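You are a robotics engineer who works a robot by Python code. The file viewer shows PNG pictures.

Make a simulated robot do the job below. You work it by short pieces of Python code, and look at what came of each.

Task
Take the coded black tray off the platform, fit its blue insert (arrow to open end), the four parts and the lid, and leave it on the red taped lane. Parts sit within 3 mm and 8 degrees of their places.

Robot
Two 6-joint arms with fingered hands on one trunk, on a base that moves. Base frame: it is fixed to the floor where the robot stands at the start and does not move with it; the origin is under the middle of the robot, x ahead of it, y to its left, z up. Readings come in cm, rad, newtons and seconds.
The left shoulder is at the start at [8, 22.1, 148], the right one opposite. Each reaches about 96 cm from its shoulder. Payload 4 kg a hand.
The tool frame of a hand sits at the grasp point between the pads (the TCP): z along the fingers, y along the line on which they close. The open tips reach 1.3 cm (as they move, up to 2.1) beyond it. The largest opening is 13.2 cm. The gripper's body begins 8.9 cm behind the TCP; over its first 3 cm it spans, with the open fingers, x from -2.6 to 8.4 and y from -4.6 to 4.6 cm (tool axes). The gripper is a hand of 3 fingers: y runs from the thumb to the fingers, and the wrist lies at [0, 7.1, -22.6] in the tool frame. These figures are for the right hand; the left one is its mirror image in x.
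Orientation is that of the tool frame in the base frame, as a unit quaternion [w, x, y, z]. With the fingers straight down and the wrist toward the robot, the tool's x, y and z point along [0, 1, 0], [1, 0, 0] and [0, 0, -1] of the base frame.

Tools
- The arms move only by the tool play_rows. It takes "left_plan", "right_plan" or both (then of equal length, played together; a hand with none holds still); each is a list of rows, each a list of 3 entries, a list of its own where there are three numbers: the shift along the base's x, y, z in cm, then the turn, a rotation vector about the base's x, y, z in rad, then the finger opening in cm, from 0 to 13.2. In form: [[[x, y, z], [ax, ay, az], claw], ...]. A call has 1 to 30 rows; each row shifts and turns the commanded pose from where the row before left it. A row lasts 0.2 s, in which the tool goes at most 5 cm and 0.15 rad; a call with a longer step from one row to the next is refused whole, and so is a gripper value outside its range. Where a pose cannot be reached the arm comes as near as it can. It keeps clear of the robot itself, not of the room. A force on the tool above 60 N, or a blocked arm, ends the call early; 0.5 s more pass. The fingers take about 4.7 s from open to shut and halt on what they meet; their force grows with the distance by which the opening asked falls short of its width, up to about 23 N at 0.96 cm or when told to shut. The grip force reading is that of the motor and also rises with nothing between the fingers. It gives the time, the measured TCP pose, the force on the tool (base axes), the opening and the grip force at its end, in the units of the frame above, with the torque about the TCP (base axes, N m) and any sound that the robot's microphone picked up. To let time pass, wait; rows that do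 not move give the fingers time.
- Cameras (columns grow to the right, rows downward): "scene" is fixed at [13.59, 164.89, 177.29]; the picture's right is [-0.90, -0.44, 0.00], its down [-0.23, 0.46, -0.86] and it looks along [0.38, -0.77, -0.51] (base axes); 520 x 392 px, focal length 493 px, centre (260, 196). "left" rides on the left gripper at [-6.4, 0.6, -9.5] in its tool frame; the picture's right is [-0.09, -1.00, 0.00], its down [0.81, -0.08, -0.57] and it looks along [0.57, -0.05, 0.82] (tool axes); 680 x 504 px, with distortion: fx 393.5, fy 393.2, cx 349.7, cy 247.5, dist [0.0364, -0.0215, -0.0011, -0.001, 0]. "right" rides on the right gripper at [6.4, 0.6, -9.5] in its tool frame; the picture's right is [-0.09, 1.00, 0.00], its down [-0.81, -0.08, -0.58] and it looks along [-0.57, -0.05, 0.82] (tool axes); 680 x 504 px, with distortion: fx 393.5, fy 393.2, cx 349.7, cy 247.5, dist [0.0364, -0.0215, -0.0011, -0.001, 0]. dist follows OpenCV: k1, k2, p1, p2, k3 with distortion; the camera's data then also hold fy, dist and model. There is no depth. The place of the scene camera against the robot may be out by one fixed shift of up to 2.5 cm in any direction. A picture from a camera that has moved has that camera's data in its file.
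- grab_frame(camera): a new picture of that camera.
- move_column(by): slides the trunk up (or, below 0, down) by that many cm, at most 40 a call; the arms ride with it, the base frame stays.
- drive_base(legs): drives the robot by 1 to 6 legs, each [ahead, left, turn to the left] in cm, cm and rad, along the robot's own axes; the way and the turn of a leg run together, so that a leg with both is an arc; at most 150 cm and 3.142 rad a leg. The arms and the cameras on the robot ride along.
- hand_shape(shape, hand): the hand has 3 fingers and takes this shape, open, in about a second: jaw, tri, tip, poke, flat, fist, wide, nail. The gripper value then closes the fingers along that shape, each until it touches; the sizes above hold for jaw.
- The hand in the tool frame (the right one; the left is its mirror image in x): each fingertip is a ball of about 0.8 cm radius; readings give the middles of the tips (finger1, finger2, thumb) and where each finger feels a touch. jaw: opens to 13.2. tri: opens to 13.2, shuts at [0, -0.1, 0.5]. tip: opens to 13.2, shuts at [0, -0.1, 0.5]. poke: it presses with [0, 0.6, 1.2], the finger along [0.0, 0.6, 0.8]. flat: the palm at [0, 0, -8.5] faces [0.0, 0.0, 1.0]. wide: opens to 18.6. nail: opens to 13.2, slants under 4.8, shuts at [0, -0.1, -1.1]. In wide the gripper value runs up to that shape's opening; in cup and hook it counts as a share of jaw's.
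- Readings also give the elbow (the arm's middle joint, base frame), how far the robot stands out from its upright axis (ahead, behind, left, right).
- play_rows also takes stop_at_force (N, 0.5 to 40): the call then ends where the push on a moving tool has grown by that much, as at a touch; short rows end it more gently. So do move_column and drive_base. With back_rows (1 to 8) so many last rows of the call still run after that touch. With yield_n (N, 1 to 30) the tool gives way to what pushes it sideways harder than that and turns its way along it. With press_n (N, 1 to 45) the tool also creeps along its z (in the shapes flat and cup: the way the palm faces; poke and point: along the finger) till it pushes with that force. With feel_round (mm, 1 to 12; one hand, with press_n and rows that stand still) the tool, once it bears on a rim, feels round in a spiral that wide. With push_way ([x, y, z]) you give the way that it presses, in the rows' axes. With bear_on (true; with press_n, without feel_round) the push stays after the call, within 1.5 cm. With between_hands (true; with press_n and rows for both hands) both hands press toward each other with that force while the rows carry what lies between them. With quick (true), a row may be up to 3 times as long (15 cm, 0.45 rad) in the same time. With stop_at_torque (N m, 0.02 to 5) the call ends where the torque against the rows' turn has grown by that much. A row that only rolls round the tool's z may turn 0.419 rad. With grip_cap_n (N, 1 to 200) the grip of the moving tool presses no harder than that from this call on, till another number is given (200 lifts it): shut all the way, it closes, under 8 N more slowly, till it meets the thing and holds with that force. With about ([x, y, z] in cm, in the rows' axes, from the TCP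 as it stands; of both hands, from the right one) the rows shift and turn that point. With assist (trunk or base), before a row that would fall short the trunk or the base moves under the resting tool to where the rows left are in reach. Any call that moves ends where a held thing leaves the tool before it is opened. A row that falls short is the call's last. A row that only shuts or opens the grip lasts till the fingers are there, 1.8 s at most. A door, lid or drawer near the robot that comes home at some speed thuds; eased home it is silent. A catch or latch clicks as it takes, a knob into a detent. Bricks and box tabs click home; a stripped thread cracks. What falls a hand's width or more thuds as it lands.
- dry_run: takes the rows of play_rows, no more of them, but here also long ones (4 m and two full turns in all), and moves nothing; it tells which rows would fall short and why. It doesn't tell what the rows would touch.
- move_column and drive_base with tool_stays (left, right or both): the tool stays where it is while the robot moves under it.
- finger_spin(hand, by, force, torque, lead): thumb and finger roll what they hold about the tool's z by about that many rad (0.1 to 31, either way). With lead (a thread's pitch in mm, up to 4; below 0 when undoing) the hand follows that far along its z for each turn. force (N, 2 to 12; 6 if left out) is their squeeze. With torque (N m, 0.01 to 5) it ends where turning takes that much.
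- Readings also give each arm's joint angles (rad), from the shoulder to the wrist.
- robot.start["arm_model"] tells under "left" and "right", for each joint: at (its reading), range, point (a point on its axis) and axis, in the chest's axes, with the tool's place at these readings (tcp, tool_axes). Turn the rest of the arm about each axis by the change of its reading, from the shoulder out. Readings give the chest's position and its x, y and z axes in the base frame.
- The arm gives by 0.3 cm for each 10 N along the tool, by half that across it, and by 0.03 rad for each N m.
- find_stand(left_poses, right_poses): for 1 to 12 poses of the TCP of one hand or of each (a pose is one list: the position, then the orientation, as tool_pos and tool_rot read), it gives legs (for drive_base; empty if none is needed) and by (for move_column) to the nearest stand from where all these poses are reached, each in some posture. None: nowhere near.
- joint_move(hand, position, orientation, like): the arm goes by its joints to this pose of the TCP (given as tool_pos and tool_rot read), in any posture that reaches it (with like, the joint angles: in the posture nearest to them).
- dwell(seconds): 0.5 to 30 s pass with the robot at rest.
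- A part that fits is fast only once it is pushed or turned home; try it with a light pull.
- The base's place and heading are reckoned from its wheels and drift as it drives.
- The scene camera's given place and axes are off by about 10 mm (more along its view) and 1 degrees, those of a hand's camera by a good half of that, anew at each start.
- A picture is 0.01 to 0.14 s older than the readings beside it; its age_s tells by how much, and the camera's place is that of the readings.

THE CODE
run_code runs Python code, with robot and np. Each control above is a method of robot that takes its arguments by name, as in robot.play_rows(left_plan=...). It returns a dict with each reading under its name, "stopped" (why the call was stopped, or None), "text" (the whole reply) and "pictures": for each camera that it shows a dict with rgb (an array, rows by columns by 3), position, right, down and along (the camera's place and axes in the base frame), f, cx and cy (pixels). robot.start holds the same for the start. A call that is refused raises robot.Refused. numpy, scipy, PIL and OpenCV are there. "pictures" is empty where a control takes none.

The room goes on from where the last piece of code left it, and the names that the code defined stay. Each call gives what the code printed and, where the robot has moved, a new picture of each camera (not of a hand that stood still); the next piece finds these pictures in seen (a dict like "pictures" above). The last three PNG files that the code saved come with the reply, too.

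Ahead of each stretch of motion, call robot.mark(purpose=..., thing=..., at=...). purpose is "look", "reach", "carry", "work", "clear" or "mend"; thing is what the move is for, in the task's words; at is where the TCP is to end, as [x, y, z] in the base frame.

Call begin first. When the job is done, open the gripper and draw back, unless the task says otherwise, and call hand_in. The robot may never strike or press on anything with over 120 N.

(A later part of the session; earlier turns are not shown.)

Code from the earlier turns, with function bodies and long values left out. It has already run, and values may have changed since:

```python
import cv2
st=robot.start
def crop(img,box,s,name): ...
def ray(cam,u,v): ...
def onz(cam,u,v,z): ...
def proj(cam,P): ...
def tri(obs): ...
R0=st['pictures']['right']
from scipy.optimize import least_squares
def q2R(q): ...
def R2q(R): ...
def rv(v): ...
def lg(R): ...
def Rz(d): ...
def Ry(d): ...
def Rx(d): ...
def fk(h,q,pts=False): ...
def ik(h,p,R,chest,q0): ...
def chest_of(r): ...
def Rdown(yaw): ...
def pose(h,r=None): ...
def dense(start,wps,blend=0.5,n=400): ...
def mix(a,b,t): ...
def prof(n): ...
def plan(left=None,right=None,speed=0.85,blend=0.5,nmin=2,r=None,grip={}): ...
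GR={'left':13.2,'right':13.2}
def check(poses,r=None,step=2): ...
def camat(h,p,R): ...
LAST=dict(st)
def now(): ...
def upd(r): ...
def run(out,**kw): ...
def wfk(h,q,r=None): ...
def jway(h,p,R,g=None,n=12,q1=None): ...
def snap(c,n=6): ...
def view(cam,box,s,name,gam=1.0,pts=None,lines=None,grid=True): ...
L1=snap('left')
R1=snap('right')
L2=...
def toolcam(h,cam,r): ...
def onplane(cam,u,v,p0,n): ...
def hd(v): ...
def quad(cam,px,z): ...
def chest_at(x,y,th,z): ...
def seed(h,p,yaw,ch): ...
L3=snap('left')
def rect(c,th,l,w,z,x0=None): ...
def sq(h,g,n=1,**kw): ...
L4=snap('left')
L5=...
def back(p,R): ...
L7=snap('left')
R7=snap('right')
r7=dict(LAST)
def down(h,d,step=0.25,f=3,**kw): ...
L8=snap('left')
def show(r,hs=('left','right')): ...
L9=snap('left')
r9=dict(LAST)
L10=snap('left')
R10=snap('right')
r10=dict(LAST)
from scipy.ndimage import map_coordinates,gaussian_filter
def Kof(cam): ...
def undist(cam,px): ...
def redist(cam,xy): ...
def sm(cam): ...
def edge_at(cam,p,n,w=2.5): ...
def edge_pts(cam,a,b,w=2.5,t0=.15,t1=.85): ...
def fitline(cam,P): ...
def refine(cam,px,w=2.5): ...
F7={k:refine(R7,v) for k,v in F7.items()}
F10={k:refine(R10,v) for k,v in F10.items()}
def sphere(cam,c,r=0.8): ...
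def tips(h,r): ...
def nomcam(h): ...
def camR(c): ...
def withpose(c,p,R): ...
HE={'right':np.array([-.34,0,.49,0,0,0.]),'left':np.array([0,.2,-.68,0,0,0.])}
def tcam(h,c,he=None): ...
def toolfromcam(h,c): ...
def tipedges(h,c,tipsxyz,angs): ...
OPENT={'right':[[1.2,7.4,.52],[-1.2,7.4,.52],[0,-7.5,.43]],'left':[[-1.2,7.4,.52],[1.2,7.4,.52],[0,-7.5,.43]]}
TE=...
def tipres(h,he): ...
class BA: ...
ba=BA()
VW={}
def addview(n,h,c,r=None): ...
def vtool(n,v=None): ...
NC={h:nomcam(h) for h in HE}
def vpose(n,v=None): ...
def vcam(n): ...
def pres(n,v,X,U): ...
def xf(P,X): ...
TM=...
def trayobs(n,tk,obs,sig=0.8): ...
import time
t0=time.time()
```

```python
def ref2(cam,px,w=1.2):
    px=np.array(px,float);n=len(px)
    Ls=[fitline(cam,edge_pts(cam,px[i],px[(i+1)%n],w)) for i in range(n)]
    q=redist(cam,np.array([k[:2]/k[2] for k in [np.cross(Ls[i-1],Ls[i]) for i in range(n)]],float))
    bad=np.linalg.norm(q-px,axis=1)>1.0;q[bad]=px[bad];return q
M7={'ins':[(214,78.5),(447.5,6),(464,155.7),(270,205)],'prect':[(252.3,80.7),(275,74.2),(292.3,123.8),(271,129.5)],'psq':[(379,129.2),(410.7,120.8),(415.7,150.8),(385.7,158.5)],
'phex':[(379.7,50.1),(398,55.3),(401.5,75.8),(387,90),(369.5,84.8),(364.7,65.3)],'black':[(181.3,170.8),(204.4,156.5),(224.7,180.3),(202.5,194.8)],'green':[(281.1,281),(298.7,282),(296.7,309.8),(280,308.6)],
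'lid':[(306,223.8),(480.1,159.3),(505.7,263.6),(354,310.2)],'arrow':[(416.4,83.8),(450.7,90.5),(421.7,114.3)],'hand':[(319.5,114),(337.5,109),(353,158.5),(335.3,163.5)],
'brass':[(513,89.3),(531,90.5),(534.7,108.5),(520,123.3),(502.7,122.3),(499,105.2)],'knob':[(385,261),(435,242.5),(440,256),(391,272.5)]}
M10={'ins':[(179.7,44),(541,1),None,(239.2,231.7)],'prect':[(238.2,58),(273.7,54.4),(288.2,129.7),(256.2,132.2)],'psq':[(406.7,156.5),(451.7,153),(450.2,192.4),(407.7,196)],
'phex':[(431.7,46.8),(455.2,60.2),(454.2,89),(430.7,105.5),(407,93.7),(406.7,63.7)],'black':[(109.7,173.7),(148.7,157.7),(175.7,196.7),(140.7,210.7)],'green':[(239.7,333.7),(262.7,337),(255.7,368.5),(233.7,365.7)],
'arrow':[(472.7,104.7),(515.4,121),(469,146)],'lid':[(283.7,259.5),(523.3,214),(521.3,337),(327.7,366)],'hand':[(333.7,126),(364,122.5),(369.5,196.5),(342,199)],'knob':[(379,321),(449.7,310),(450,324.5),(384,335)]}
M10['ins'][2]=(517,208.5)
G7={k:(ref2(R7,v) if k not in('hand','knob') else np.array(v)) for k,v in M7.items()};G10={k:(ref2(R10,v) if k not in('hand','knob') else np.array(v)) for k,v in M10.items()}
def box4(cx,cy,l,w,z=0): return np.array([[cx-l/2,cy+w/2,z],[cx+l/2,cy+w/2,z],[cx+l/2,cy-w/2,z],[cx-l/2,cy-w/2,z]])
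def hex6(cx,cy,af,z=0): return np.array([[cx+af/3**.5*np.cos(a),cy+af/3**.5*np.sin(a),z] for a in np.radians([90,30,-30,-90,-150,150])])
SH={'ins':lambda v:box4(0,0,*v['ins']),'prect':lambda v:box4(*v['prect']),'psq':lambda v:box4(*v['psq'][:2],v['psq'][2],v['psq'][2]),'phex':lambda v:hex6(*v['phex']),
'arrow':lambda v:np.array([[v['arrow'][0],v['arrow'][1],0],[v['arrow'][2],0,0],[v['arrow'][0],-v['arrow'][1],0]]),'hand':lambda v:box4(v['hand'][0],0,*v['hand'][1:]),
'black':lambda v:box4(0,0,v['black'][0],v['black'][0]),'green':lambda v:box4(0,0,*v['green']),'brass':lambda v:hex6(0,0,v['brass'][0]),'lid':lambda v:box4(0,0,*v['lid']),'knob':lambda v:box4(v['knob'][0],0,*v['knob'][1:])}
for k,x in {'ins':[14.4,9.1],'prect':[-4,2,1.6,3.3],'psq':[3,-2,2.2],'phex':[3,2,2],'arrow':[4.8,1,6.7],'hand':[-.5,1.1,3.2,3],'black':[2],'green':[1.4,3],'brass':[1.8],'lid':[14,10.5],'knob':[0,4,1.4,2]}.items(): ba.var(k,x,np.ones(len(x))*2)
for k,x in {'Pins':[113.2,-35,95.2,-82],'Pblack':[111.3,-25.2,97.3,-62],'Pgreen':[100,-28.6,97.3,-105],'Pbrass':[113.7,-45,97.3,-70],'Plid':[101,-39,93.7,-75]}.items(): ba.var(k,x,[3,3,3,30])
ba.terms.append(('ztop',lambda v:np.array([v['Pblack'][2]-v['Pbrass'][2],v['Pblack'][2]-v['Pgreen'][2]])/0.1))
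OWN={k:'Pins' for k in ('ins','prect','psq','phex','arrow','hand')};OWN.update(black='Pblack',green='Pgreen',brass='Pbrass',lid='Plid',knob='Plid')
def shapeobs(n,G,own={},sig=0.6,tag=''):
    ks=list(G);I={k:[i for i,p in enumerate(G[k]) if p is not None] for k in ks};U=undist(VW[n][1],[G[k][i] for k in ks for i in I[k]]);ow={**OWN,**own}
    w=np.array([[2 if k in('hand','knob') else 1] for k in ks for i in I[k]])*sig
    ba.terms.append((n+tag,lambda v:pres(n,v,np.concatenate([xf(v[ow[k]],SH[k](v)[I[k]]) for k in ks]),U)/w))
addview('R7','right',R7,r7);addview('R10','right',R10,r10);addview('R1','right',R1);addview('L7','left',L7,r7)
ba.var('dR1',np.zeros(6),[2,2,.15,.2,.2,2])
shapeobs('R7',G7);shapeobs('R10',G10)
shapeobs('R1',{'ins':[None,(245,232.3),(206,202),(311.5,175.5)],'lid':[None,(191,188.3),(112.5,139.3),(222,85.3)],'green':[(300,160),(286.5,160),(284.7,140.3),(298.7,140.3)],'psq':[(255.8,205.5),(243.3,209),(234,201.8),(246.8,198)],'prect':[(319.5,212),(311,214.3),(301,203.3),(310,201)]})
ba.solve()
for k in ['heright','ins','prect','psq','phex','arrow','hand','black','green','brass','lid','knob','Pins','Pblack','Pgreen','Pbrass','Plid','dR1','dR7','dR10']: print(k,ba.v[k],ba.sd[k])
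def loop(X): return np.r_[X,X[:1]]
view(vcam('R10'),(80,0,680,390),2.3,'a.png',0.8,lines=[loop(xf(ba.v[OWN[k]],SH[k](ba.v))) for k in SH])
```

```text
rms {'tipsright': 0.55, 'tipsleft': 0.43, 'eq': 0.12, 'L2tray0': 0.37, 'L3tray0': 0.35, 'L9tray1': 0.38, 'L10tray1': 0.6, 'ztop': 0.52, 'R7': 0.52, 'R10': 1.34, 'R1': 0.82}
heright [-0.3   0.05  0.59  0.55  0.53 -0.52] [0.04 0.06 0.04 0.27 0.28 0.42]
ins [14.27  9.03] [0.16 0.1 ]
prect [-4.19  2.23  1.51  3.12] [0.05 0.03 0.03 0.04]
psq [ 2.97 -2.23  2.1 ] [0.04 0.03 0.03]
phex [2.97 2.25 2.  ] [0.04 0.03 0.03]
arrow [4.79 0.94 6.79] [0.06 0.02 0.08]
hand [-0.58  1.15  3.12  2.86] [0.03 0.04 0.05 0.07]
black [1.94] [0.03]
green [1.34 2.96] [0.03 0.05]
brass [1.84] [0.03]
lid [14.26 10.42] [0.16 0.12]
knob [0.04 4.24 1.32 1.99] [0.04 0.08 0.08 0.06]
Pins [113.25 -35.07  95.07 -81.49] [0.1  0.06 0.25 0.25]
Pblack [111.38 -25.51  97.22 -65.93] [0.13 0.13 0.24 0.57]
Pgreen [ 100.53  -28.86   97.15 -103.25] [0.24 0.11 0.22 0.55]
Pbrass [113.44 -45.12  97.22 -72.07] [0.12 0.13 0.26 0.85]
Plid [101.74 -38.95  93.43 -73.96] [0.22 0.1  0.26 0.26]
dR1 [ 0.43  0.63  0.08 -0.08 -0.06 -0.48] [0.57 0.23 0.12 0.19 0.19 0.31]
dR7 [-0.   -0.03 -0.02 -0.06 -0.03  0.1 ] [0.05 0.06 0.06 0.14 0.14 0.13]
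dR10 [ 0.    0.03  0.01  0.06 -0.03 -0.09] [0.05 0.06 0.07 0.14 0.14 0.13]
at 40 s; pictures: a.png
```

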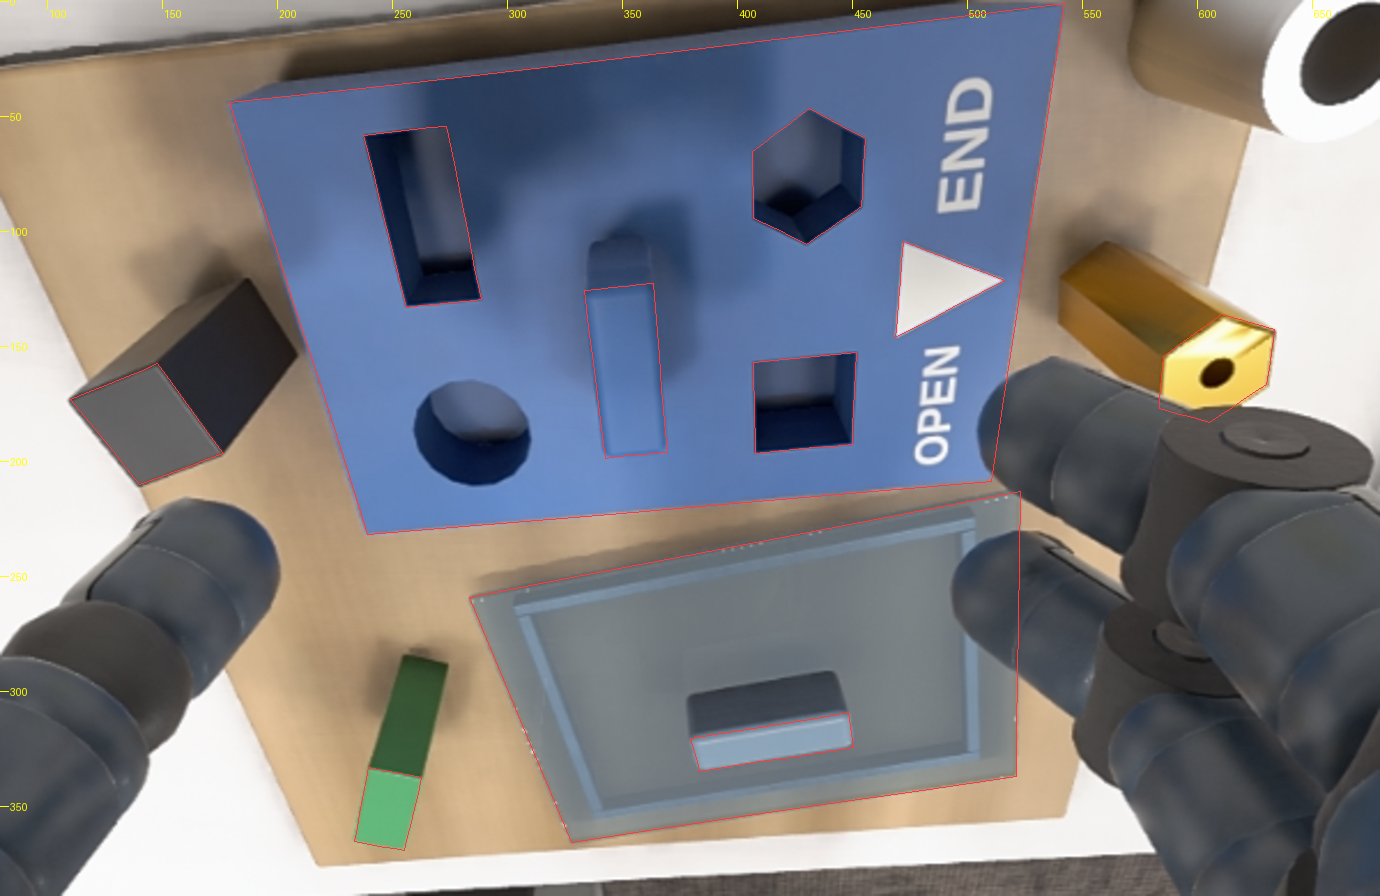

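```python
hc=xf(ba.v['Pins'],[[ba.v['hand'][0],0,0]])[0];print(hc)
o,ps=plan(right=[([hc[0],hc[1],100],Rdown(-81.5),3.2),([hc[0],hc[1],97.4],Rdown(-81.5),2.8)],speed=0.17)
r=run(o);print(r['right_fingertips'])
R11=snap('right');r11=dict(LAST);addview('R11','right',R11,r11)
view(vcam('R11'),(0,0,680,504),2,'a.png',0.8,lines=[loop(xf(ba.v[OWN[k]],SH[k](ba.v))) for k in SH]+[sphere(vcam('R11'),t) for t in tips('right',r11)])
```

```text
[113.17 -34.5   95.07]
t 42.6 stopped 
  right [113.21, -34.6, 97.3] yaw -81.3 z [0.004, 0.002, -1.0] F [-0.4, 0.8, -0.3] M [0.03, -0.01, -0.02] open 2.8 gf 0.1
[[1.2, 2.15, 0.47], [-1.15, 2.17, 0.49], [0.03, -2.28, 0.43]]
at 43 s; pictures: scene, right, a.png
```

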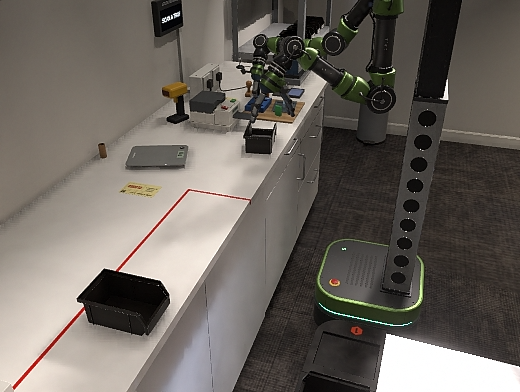

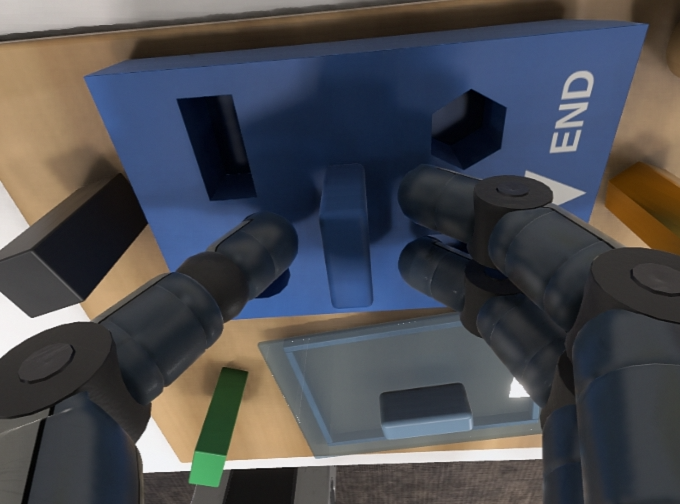

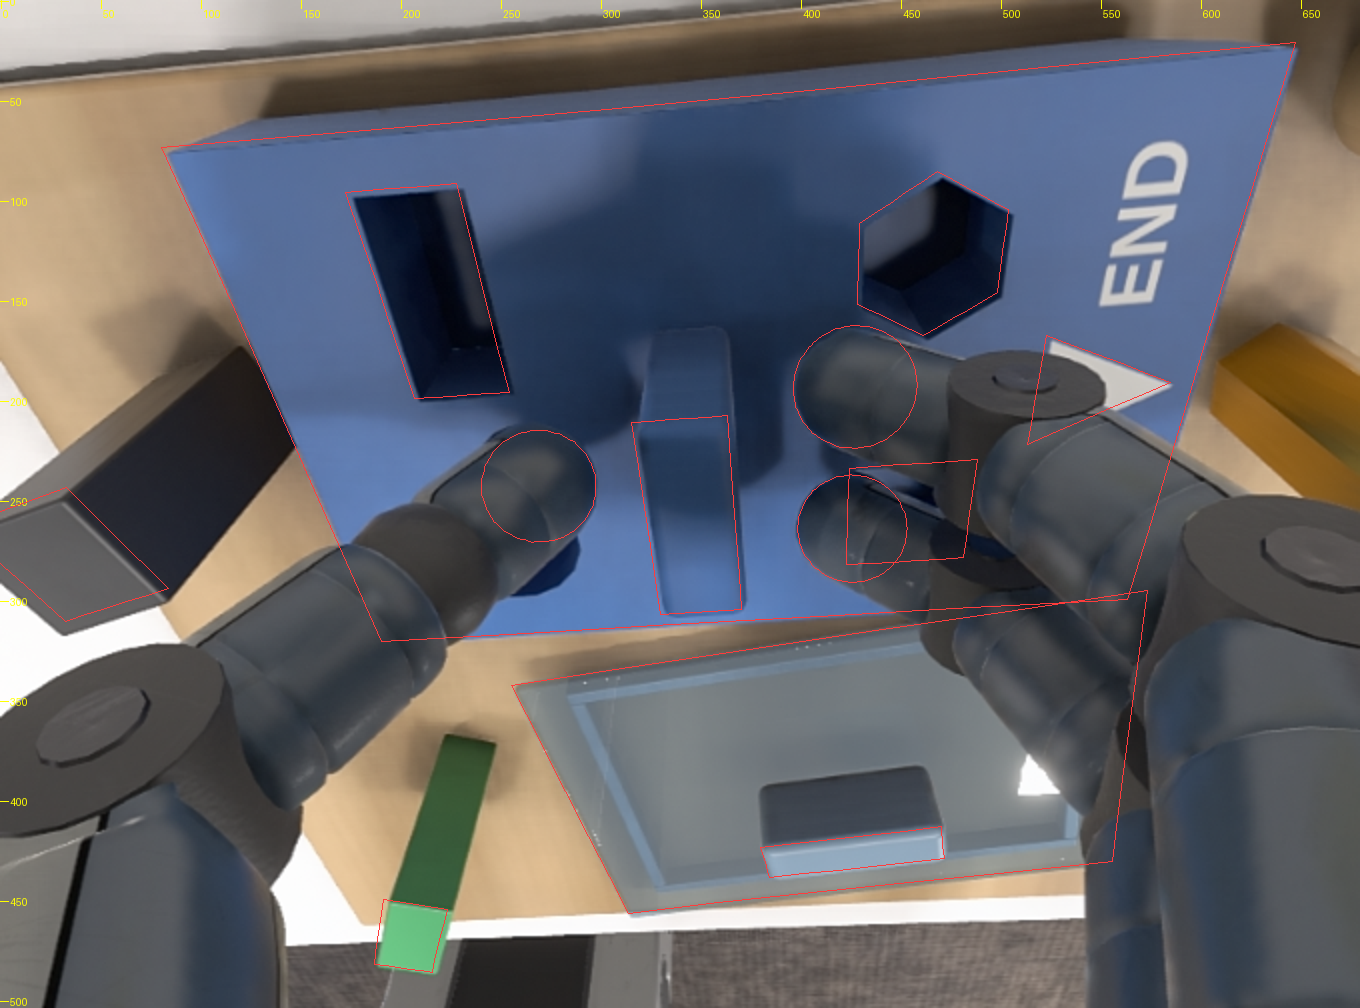

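```python
M11={'ins':[(83.3,76.5),(648,24),None,None],'prect':[(176,98.5),(231.3,94.3),(256.5,197),(209,200)],'phex':[(470.5,88),(506.7,106.7),(500.5,148.3),(462.7,169),(429.7,153.5),(431.5,113.5)],
'black':[None,(33,250),(85,300),(32.5,317.3)],'green':[(194.5,451),(225.7,455.5),(218.7,486.5),(188.5,483)],'lid':[(257.5,343),None,None,(315.3,458)],'hand':[(319,214),(366,211),(372.5,305.5),(332.5,308.5)]}
G11={k:(ref2(R11,v) if k in('prect','phex','green') else v) for k,v in M11.items()}
shapeobs('R11',G11);ba.solve()
def rep(ks):
    for k in ks: print(k,ba.v[k],ba.sd.get(k))
rep(['heright','ins','prect','psq','phex','hand','black','green','brass','lid','Pins','Pblack','Pgreen','Pbrass','Plid'])
T=tcam('right',R11)
print([onplane(T,u,v,[x,0,0],[1,0,0]) for u,v,x in [(512,189,2.15),(657,278,2.3),(212,285,0),(46,361,1.15)]])
c=vcam('R11');P=xf(ba.v['Pgreen'],SH['green'](ba.v));print('green foot',onplane(c,223,367.3,P[0],Rz(ba.v['Pgreen'][3])@[0,1,0]))
P=xf(ba.v['Pins'],SH['ins'](ba.v));print('ins foot',onplane(c,130,59,P[0],Rz(ba.v['Pins'][3])@[0,1,0]))
P=xf(ba.v['Pins'],SH['prect'](ba.v));print('pocket foot',onplane(c,235,173.5,P[2],Rz(ba.v['Pins'][3])@[0,1,0]))
r=sq('right',0,2,grip_cap_n=20)
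R12=snap('right');r12=dict(LAST)
```

```text
rms {'tipsright': 0.55, 'tipsleft': 0.43, 'eq': 0.12, 'L2tray0': 0.37, 'L3tray0': 0.35, 'L9tray1': 0.38, 'L10tray1': 0.6, 'ztop': 2.87, 'R7': 0.51, 'R10': 1.4, 'R1': 0.85, 'R11': 0.57}
heright [-0.3   0.01  0.59  0.3   0.57 -0.67] [0.04 0.05 0.03 0.24 0.21 0.42]
ins [14.27  9.04] [0.1  0.06]
prect [-4.18  2.25  1.51  3.1 ] [0.03 0.02 0.02 0.03]
psq [ 2.98 -2.23  2.1 ] [0.03 0.02 0.02]
phex [2.98 2.25 2.01] [0.02 0.02 0.02]
hand [-0.58  1.14  3.1   2.87] [0.02 0.03 0.04 0.04]
black [1.91] [0.02]
green [1.36 2.94] [0.02 0.04]
brass [1.82] [0.03]
lid [14.25 10.44] [0.1  0.08]
Pins [113.23 -35.11  95.06 -81.42] [0.07 0.05 0.13 0.25]
Pblack [111.5  -25.73  97.55 -65.83] [0.09 0.08 0.12 0.41]
Pgreen [ 100.51  -28.93   97.14 -103.42] [0.15 0.08 0.12 0.45]
Pbrass [113.54 -45.04  97.55 -72.  ] [0.09 0.09 0.16 0.85]
Plid [101.73 -39.02  93.44 -73.92] [0.14 0.08 0.14 0.26]
[array([ 2.15,  3.63, -1.43]), array([ 2.3 ,  4.52, -4.59]), array([ 0.  , -3.43, -1.27]), array([ 1.15, -5.03, -4.42])]
green foot [102.09 -28.66  92.79]
ins foot [116.64 -27.41  92.49]
pocket foot [113.23 -30.44  93.05]
t 43.9 stopped 
  right [113.23, -34.61, 97.28] yaw -81.3 z [0.004, 0.002, -1.0] F [-0.4, -0.4, 0.5] M [-0.02, 0.0, 0.01] open 0.82 gf 19.8
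   left_mean force [-0.1, 0.19, -0.09]
   right_mean force [-0.1, -0.26, 0.26]
   right_touch [[1.07, 0.55, 0.56], [-1.22, 0.67, 0.57], [-0.03, -0.58, 0.31]]
  tips [[1.23, 1.06, 0.5], [-1.18, 1.19, 0.48], [-0.03, -1.16, 0.28]]
at 44 s; pictures: scene, right
```

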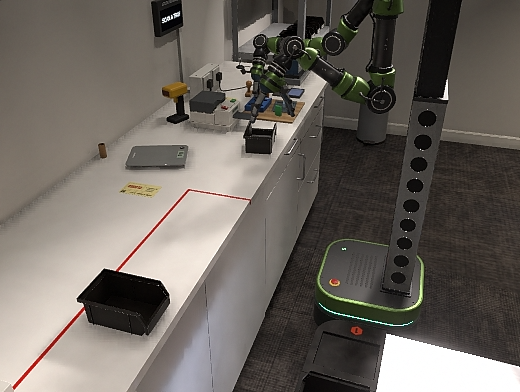

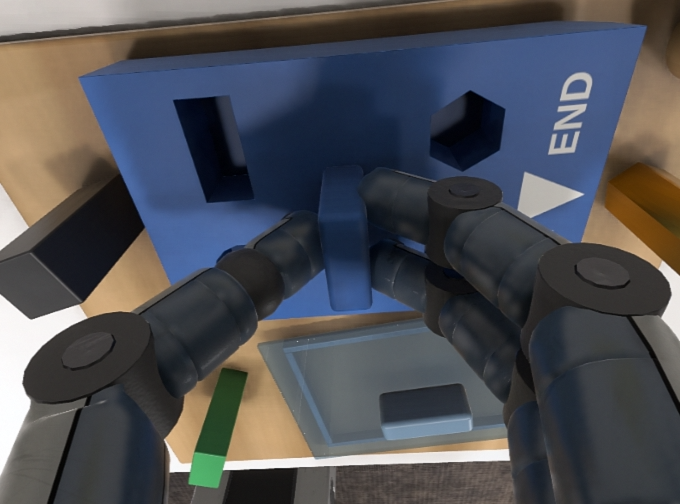

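```python
ba.terms=[t for t in ba.terms if t[0]!='ztop'];ba.terms.append(('ztop',lambda v:np.array([v['Pblack'][2]-v['Pbrass'][2]])/0.3))
tg=xf(ba.v['tray1'],[[8.65-0.58,0,0]])[0];ty=ba.v['tray1'][3];print(tg,ty)
p,R,_=pose('right')
o,ps=plan(right=[(p+[0,0,9.5],Rdown(-81.4)),([102,-24,107.5],Rdown(-78)),([tg[0],tg[1],107.5],Rdown(ty)),([tg[0],tg[1],105.2],Rdown(ty))],speed=0.55,blend=0.4);check(ps)
d=robot.dry_run(**{k:v[:30] for k,v in o.items()})['text'];print(d)
robot.mark(purpose='carry',thing='blue insert',at=[tg[0],tg[1],96.6])
if d.startswith('every'):
    r=run(o)
    R13=snap('right');L13=snap('left');r13=dict(LAST)
    view(L13,(130,190,420,480),4.4,'a.png',0.55);view(R13,(0,0,680,504),2,'b.png',0.55)
```

```text
[94.    1.93 91.62] -71.59262384562803
right 23 rows; margins 0.40 0.34 0.23 0.17 0.17 0.19 0.23 0.29 0.35 0.41 0.48 0.55 0.56 q [-0.66  0.45  0.    1.34  0.61 -1.44  2.09]
every row is in reach
right fingertips at the last pose, as now bent (base frame): [[95.4, 1.2, 104.6], [93.2, 0.5, 104.6], [93.6, 3.0, 104.8]]
t 49.1 stopped 
  right [93.86, 2.16, 105.21] yaw -71.9 z [0.001, -0.008, -1.0] F [-0.5, -0.5, -1.8] M [0.0, 0.03, -0.03] open 0.82 gf 20.1
   right_touch [[1.12, 0.63, 0.49], [-1.2, 0.58, 0.52], [0.03, -0.55, 0.29]]
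at 49 s; pictures: scene, right, a.png, b.png
```

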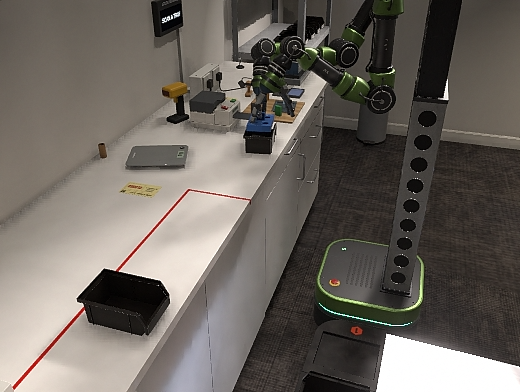

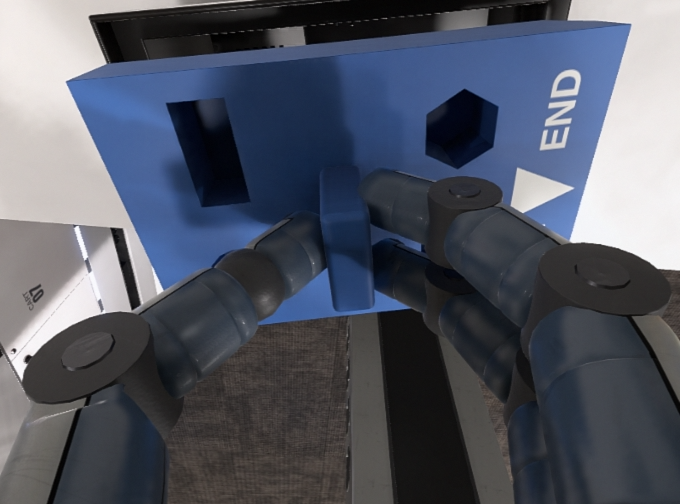

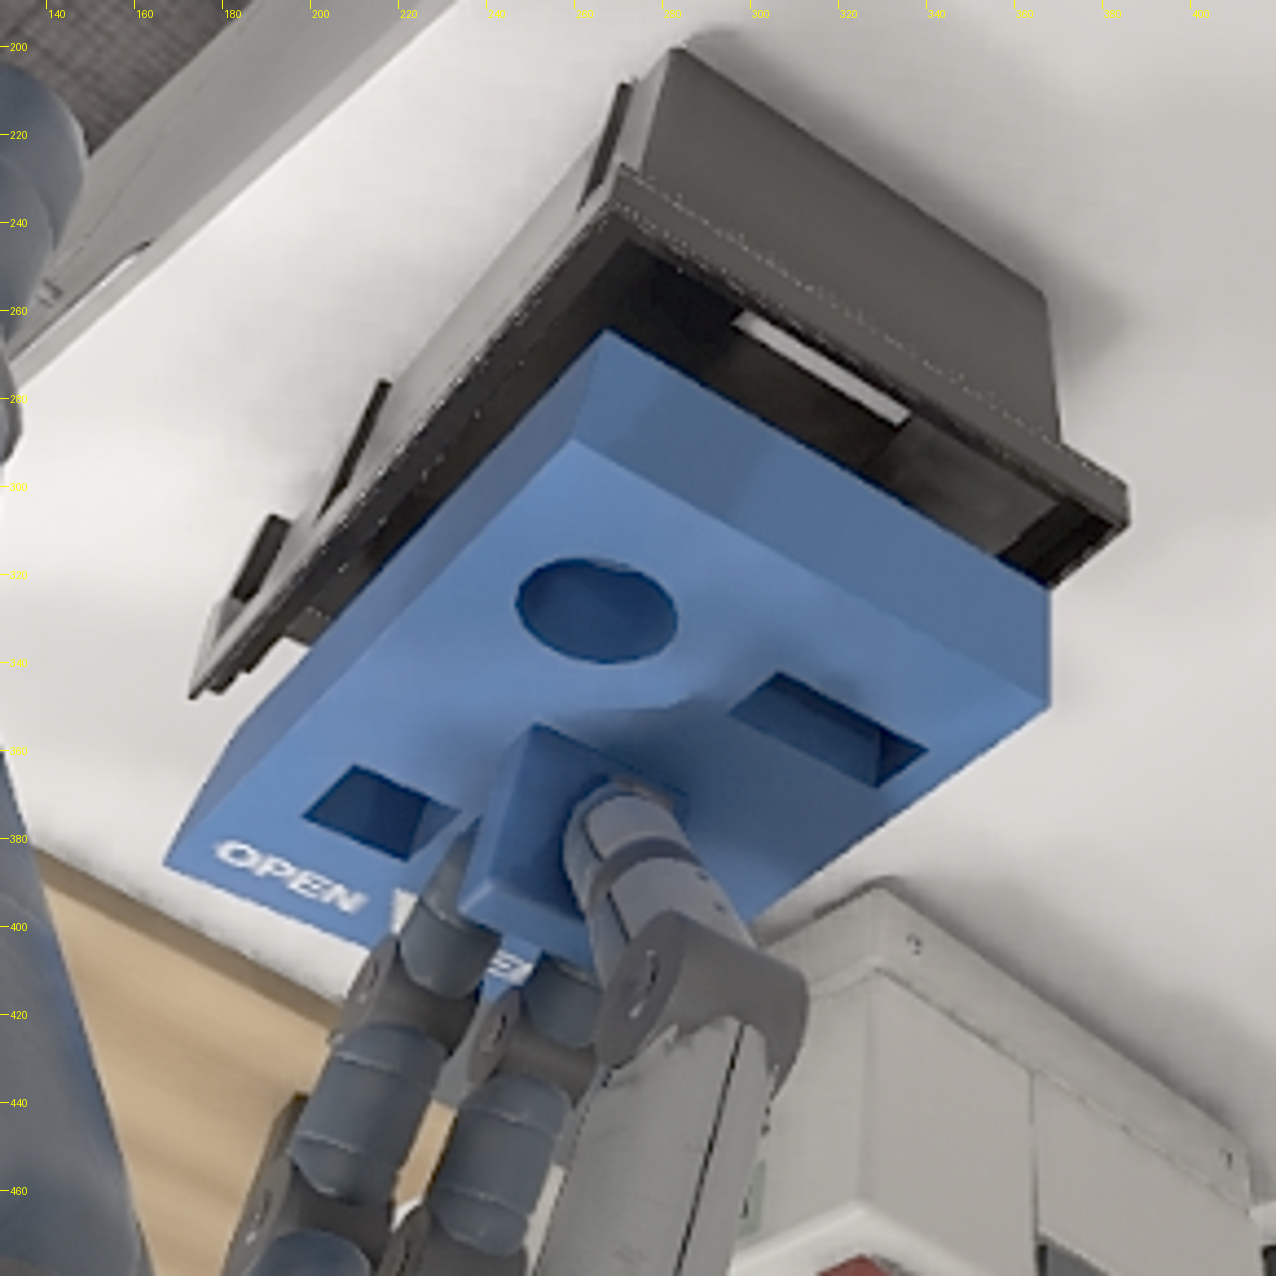

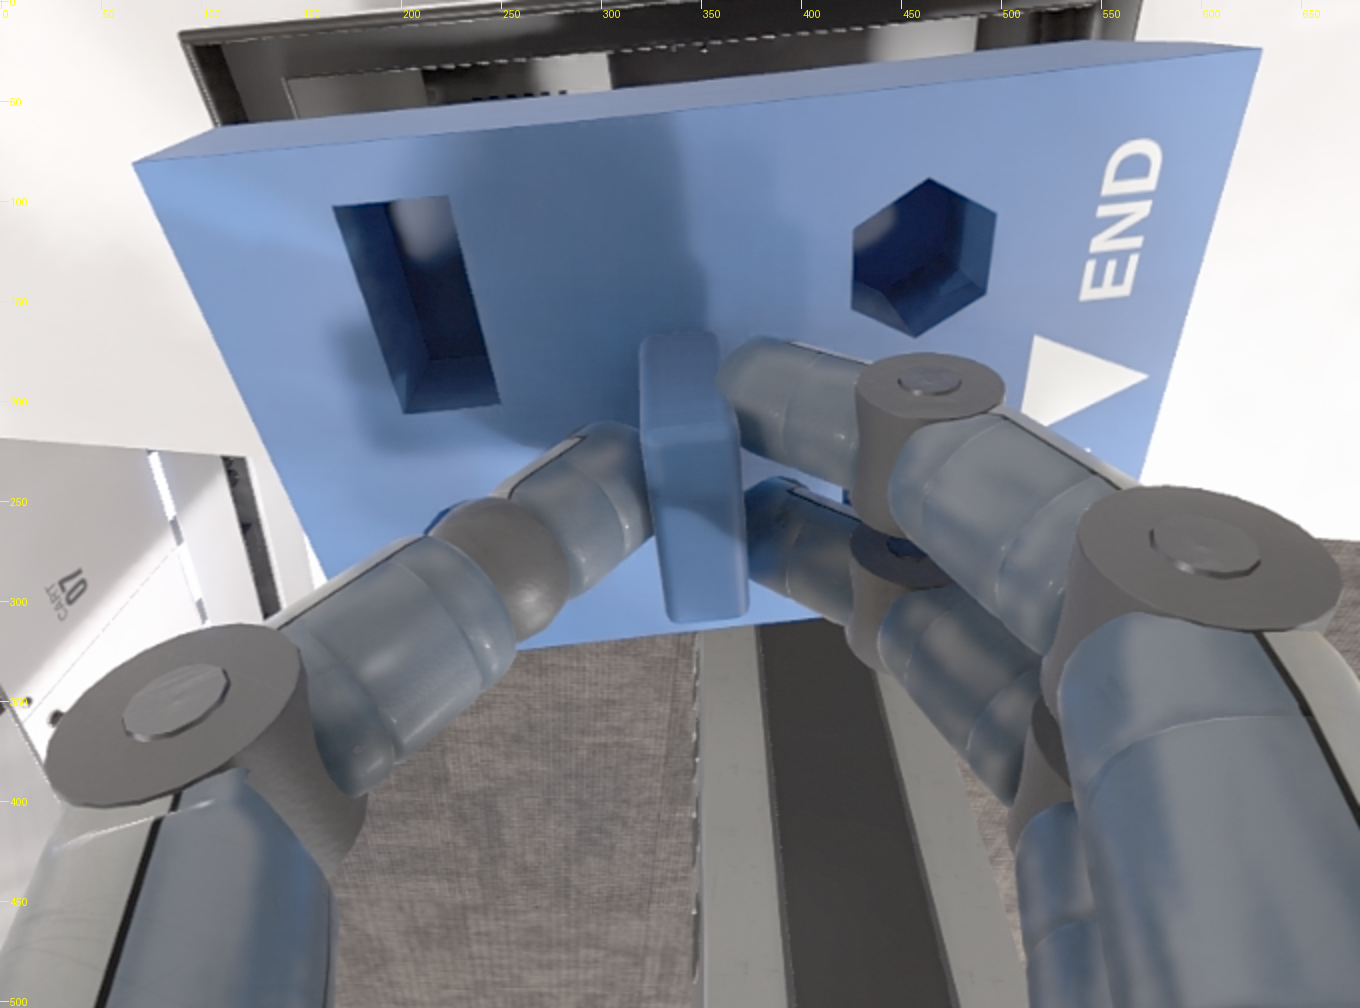

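```python
def Rof(P): return Rz(P[3]) if len(P)==4 else Rz(P[3])@rv(np.radians([P[4],P[5],0]))
def xf(P,X): return np.array(X,float)@Rof(P).T+P[:3]
def Z(box,s): return lambda x,y:(box[0]+x/s-.5,box[1]+y/s-.5)
def ptobs(n,name,fX,px,sig=0.7):
    U=undist(VW[n][1],px);ba.terms.append((n+name,lambda v:pres(n,v,np.array(fX(v)),U)/sig))
addview('R13','right',R13,r13);addview('L13','left',L13,r13)
ba.var('I13',[94.2,1.4,103,-72,0,0],[3,3,3,10,10,10]);ba.var('ith',[2.45],[.5])
z=Z((130,190),4.4);z2=Z((0,0),2)
own={k:'I13' for k in ('ins','prect','psq','phex','arrow','hand')}
shapeobs('L13',{'ins':[z(1050,708),None,z(163,863),z(576,437)],'prect':ref2(L13,[z(929,750),z(877,787),z(727,713),z(779,671)]),'psq':ref2(L13,[z(459,810),z(408,861),z(303,817),z(355,765)])},own)
ptobs('L13','b',lambda v:xf(v['I13'],box4(0,0,*v['ins'],-v['ith'][0])[[0,3]]),[z(1051,590),z(607,329)])
trayobs('L13','tray1',[('rimF',-1,z(188,699)),('rimB',-1,z(614,203)),('rimB',1,z(1131,523)),('ledgeB',1,z(1060,502)),('ledgeB',-1,z(627,237)),('bot',-1,z(672,46)),('bot',1,z(1045,292))])
shapeobs('R13',{'ins':[z2(133,162),z2(1262,48),None,None],'prect':ref2(R13,[z2(332,206),z2(448,195),z2(500,404),z2(402,414)]),'phex':ref2(R13,[z2(929,178),z2(997,214),z2(987,295),z2(915,338),z2(851,307),z2(853,230)]),'arrow':[z2(1035,335),z2(1149,376),None]},own)
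trayobs('R13','tray1',[('rimB',1,z2(178,32)),('ledgeB',1,z2(287,79))])
ba.solve();rep(['heright','heleft','I13','ith','ins','tray1','ledgeB','rimB','kink','ramp','lipI','bot','dR13','dL13'])
def inv(P,X): return (np.array(X)-P[:3])@Rof(P)
print(inv(ba.v['tray1'],xf(ba.v['I13'],box4(0,0,*ba.v['ins']))))
print('bevel',inv(ba.v['I13'],[onplane(vcam('L13'),*z(*p),xf(ba.v['I13'],[[0,-ba.v['ins'][1]/2,0]])[0],Rof(ba.v['I13'])[:,1]) for p in [(230,738),(197,800),(163,863)]]))
print([np.round(t(ba.v),1).tolist() for n,t in ba.terms if n in('R13tray1','L13tray1')])
```

```text
rms {'tipsright': 0.56, 'tipsleft': 0.45, 'eq': 0.1, 'L2tray0': 0.44, 'L3tray0': 0.33, 'L9tray1': 0.38, 'L10tray1': 0.59, 'R7': 0.52, 'R10': 1.42, 'R1': 0.83, 'R11': 0.55, 'ztop': 0.01, 'L13': 0.63, 'L13b': 0.32, 'L13tray1': 0.55, 'R13': 0.45, 'R13tray1': 0.5}
heright [-0.31 -0.01  0.58  0.31  0.64 -1.  ] [0.04 0.04 0.03 0.22 0.2  0.33]
heleft [ 0.05  0.21 -0.83  0.47 -0.06 -0.71] [0.04 0.04 0.03 0.18 0.24 0.22]
I13 [ 93.89   1.69 103.01 -71.94  -0.31   3.49] [0.05 0.06 0.07 0.18 0.28 0.18]
ith [2.45] [0.06]
ins [14.31  9.06] [0.05 0.03]
tray1 [ 91.48   9.55  91.55 -71.65] [0.05 0.05 0.15 0.16]
ledgeB [1.04 4.72 6.9 ] [0.03 0.03 0.13]
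rimB [0.   5.55 7.8 ] [0.   0.02 0.12]
kink [15.87  4.71  1.43] [0.18 0.06 0.23]
ramp [15.02  4.68  0.35] [0.17 0.07 0.25]
lipI [16.36  4.7   3.58] [0.18 0.06 0.2 ]
bot [ 1.21  4.86 -0.  ] [0.07 0.04 0.  ]
dR13 [-0.02  0.01  0.02 -0.01 -0.03  0.04] [0.06 0.05 0.06 0.14 0.15 0.15]
dL13 [ 0.02  0.02 -0.01  0.07  0.01 -0.03] [0.05 0.05 0.05 0.14 0.14 0.14]
[[ 1.1   4.39 11.87]
 [15.39  4.31 11.  ]
 [15.34 -4.75 11.05]
 [ 1.06 -4.67 11.92]]
bevel [[ 6.03 -4.53 -2.11]
 [ 6.44 -4.53 -0.96]
 [ 6.87 -4.53  0.13]]
[[[0.3, -0.0], [-0.7, -0.5], [-0.1, 0.7], [-1.0, 0.1], [0.6, 0.4], [0.8, -0.8], [-0.2, 0.1]], [[0.1, 0.6], [-0.3, -0.7]]]
at 49 s; pictures: none, as the robot has not moved
```

```python
def rel(h,dp,dr=(0,0,0),n=4,g=None,**kw):
    g0=GR[h];g=g0 if g is None else g;w=np.diff(prof(n));c=np.cumsum(w)
    return run({h+'_plan':[[(np.array(dp)*a).tolist(),(np.array(dr)*a).tolist(),float(round(g0+(g-g0)*b,3))] for a,b in zip(w,c)]},**kw)
def corr(n,Pcur,pdes,Rdes):
    p,R=vtool(n);dR=Rdes@Rof(Pcur).T;return np.array(pdes)+dR@(p-Pcur[:3])-p,lg(dR)
T1=ba.v['tray1']
dp,dr=corr('R13',ba.v['I13'],xf(T1,[[8.7,0,9.9]])[0],Rof(T1));print(dp,np.degrees(dr))
r=rel('right',dp,dr,5,stop_at_force=3)
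R14=snap('right');L14=snap('left');r14=dict(LAST)
view(L14,(130,180,420,440),4.4,'a.png',0.55);view(R14,(0,0,680,504),2,'b.png',0.55)
```

```text
[ 0.27 -0.28 -1.59] [-3.22 -1.39  0.29]
t 51.2 stopped 
  right [94.23, 1.66, 103.52] yaw -71.6 z [0.023, -0.057, -0.998] F [-0.2, -0.4, -1.0] M [0.0, 0.02, 0.03] open 0.83 gf 20.3
   right_touch [[1.15, 0.55, 0.53], [-1.25, 0.58, 0.44], [0.02, -0.52, 0.36]]
at 51 s; pictures: scene, right, a.png, b.png
```

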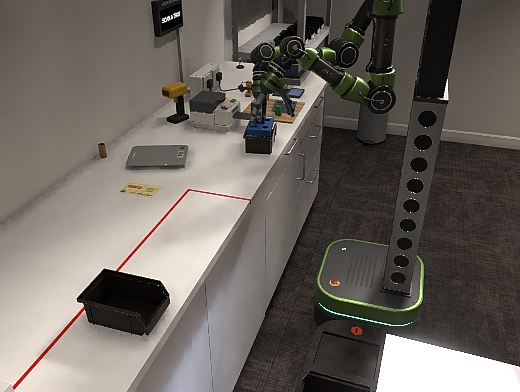

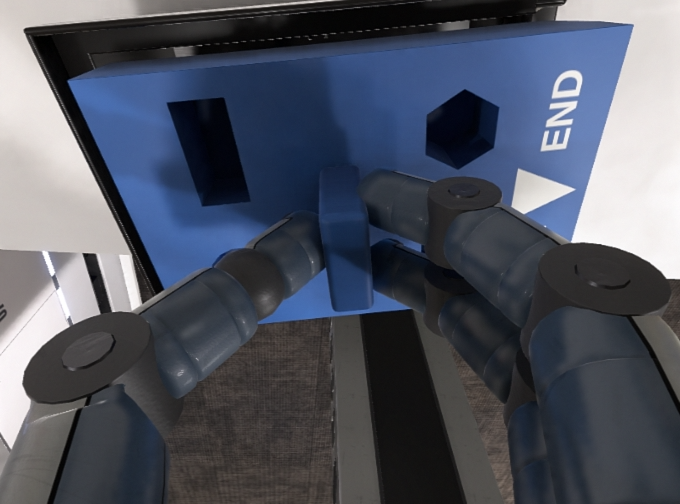

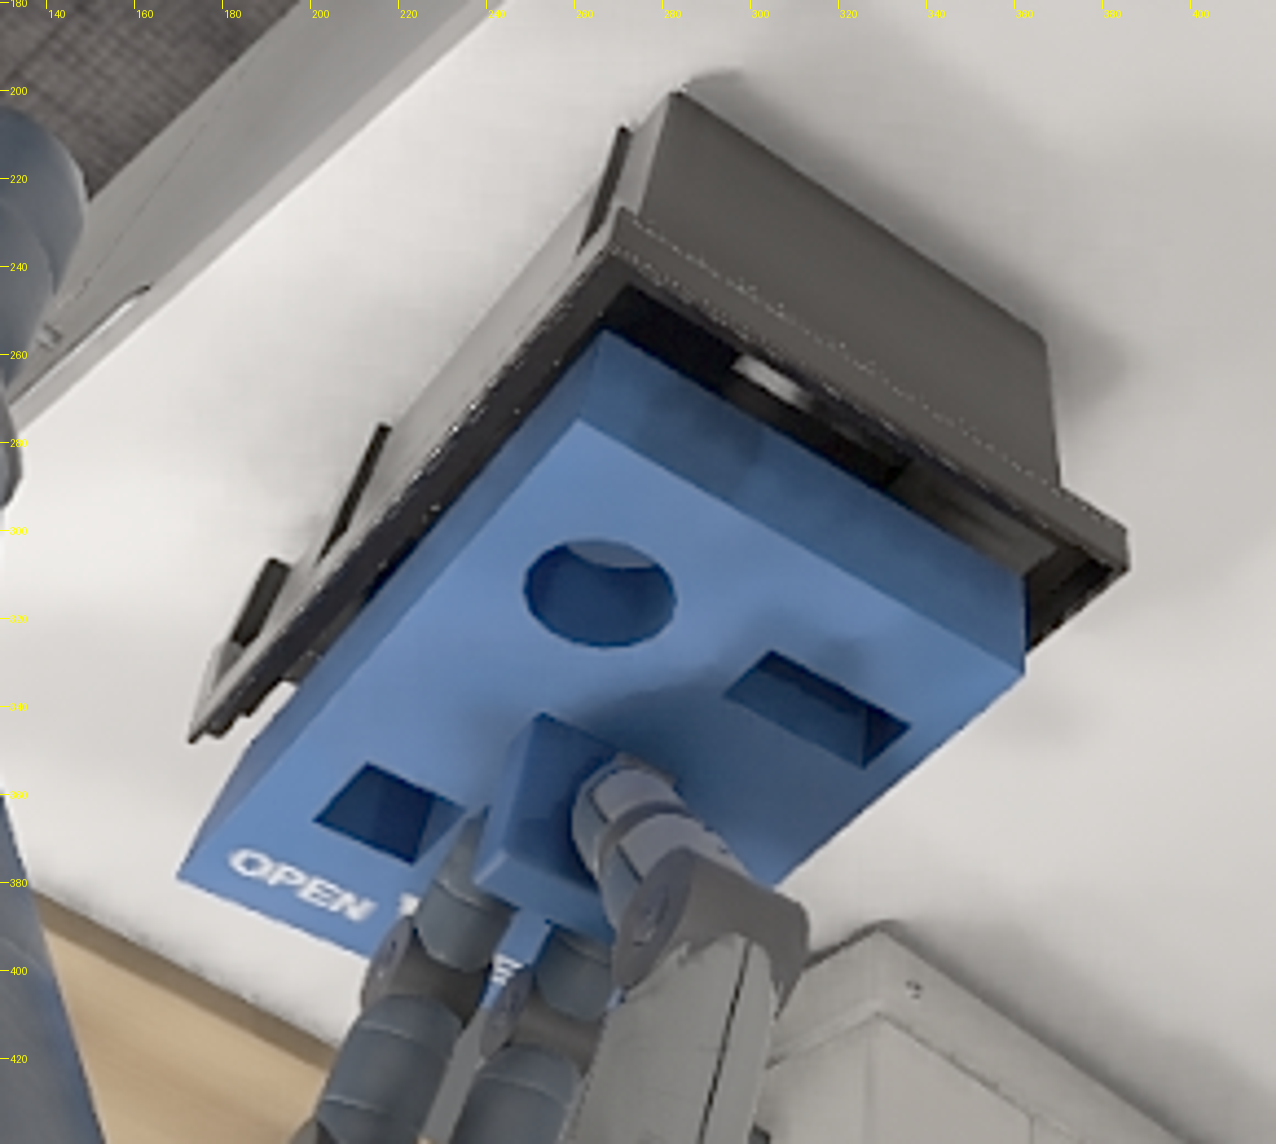

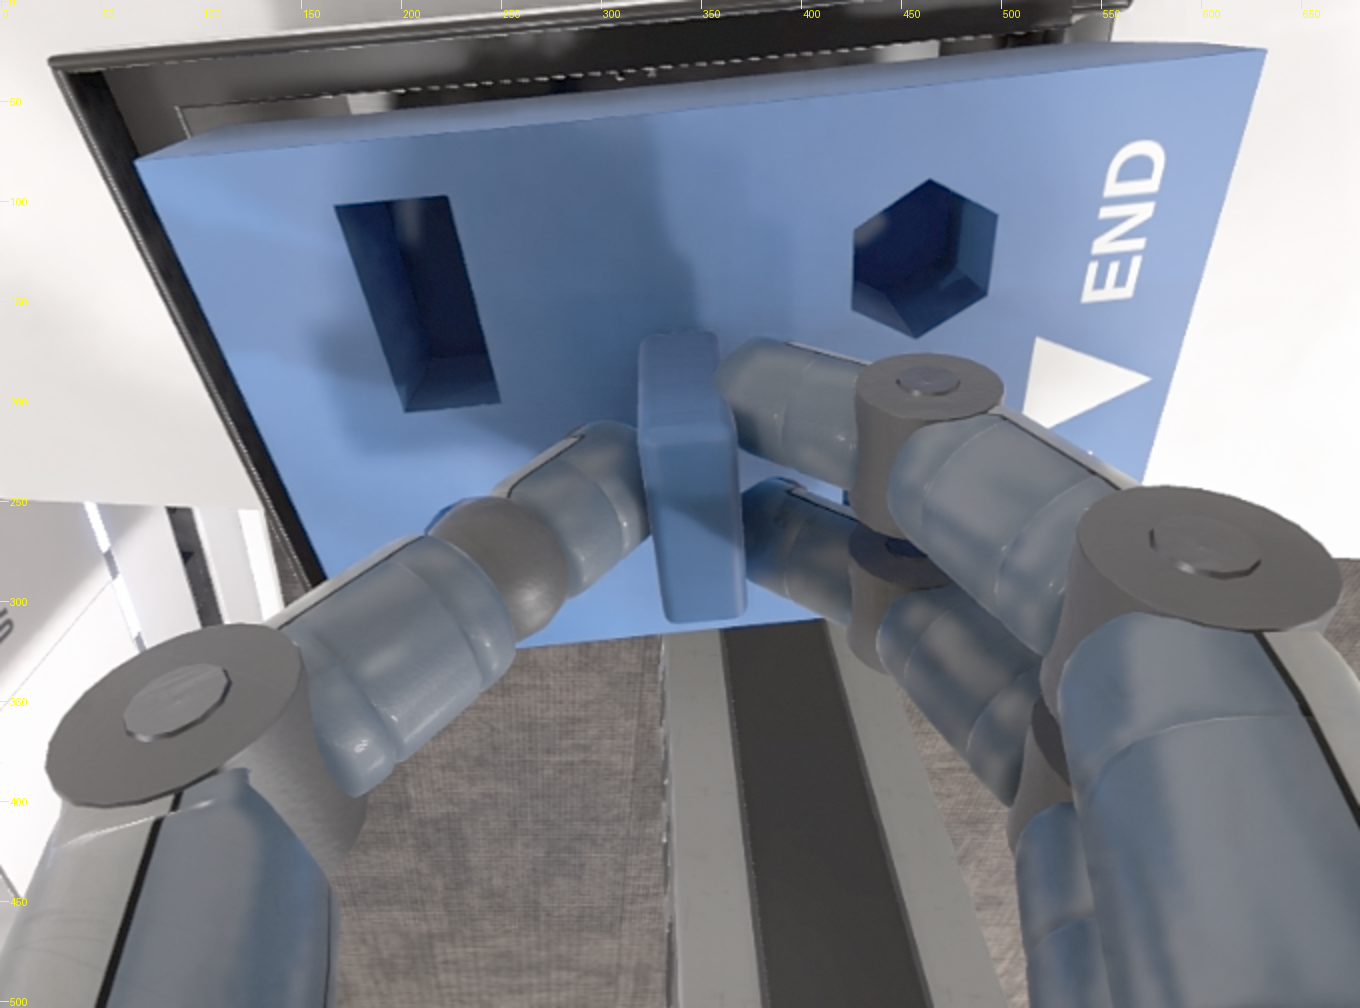

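```python
addview('R14','right',R14,r14);addview('L14','left',L14,r14)
ba.var('I14',[94.2,1.4,101.4,-72,0,0],[3,3,3,10,10,10])
z=Z((130,180),4.4)
own={k:'I14' for k in own}
shapeobs('L14',{'ins':[z(1026,673),None,z(177,876),z(578,420)],'prect':ref2(L14,[z(912,725),z(863,768),z(722,694),z(772,649)]),'psq':ref2(L14,[z(466,807),z(416,864),z(313,821),z(367,763)])},own)
ptobs('L14','b',lambda v:xf(v['I14'],box4(0,0,*v['ins'],-v['ith'][0])[[0,3]]),[z(1025,579),z(605,329)])
trayobs('L14','tray1',[('rimF',-1,z(188,743)),('rimB',-1,z(614,246)),('rimB',1,z(1130,568)),('ledgeB',1,z(1058,546)),('ledgeB',-1,z(626,281)),('bot',-1,z(672,91)),('bot',1,z(1044,337))])
shapeobs('R14',{'ins':[z2(135,161),z2(1268,49),None,None],'prect':ref2(R14,[z2(334,206),z2(448,195),z2(501,403),z2(404,412)]),'phex':ref2(R14,[z2(930,179),z2(998,215),z2(989,296),z2(916,339),z2(852,308),z2(854,230)]),'arrow':[z2(1037,337),z2(1152,379),None]},own)
trayobs('R14','tray1',[('rimB',1,z2(46,60)),('ledgeB',1,z2(177,107))])
def quiet(**kw):
    import io,contextlib
    with contextlib.redirect_stdout(io.StringIO()): ba.solve(**kw)
    print({n:round(float(np.sqrt(np.mean(np.ravel(t(ba.v))**2))),2) for n,t in ba.terms[-7:]})
quiet();rep(['I14','tray1'])
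print(inv(ba.v['tray1'],xf(ba.v['I14'],box4(0,0,*ba.v['ins'],-2.45))))
```

```text
{'R13': 0.43, 'R13tray1': 0.76, 'L14': 0.41, 'L14b': 0.6, 'L14tray1': 0.44, 'R14': 0.38, 'R14tray1': 0.33}
I14 [ 94.23   1.06 101.35 -71.48  -0.05  -0.38] [0.04 0.05 0.06 0.17 0.28 0.18]
tray1 [ 91.47   9.55  91.56 -71.65] [0.04 0.04 0.13 0.15]
[[ 1.77  4.46  7.28]
 [16.1   4.51  7.38]
 [16.12 -4.57  7.39]
 [ 1.79 -4.61  7.29]]
at 51 s; pictures: none, as the robot has not moved
```

```python
T1=ba.v['tray1'];sh=Rof(T1)@np.array([-0.22,0.04,0]);g=GR['right']
rows=[[(sh/4+[0,0,-0.35]).tolist(),[0,0,0],g]]*4+[[[0,0,-0.48],[0,0,0],g]]*10+[[[0,0,-0.2],[0,0,0],g]]*8
r=run({'right_plan':rows},stop_at_force=4)
R15=snap('right');L15=snap('left');r15=dict(LAST)
view(L15,(130,180,420,440),4.4,'a.png',0.55);view(R15,(0,0,680,504),2,'b.png',0.55)
```

```text
t 56.0 stopped stopped in row 22 (right hand): the force on the tool changed by as much as was asked; the commanded pose now 
  right [94.22, 1.78, 96.36] yaw -71.6 z [0.023, -0.057, -0.998] F [-1.5, -0.5, 1.2] M [0.0, 0.02, 0.03] open 0.85 gf 19.4
   right_touch [[1.09, 0.46, 0.53], [-1.16, 0.56, 0.51], [-0.04, -0.68, 0.41]]
at 56 s; pictures: scene, right, a.png, b.png
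```

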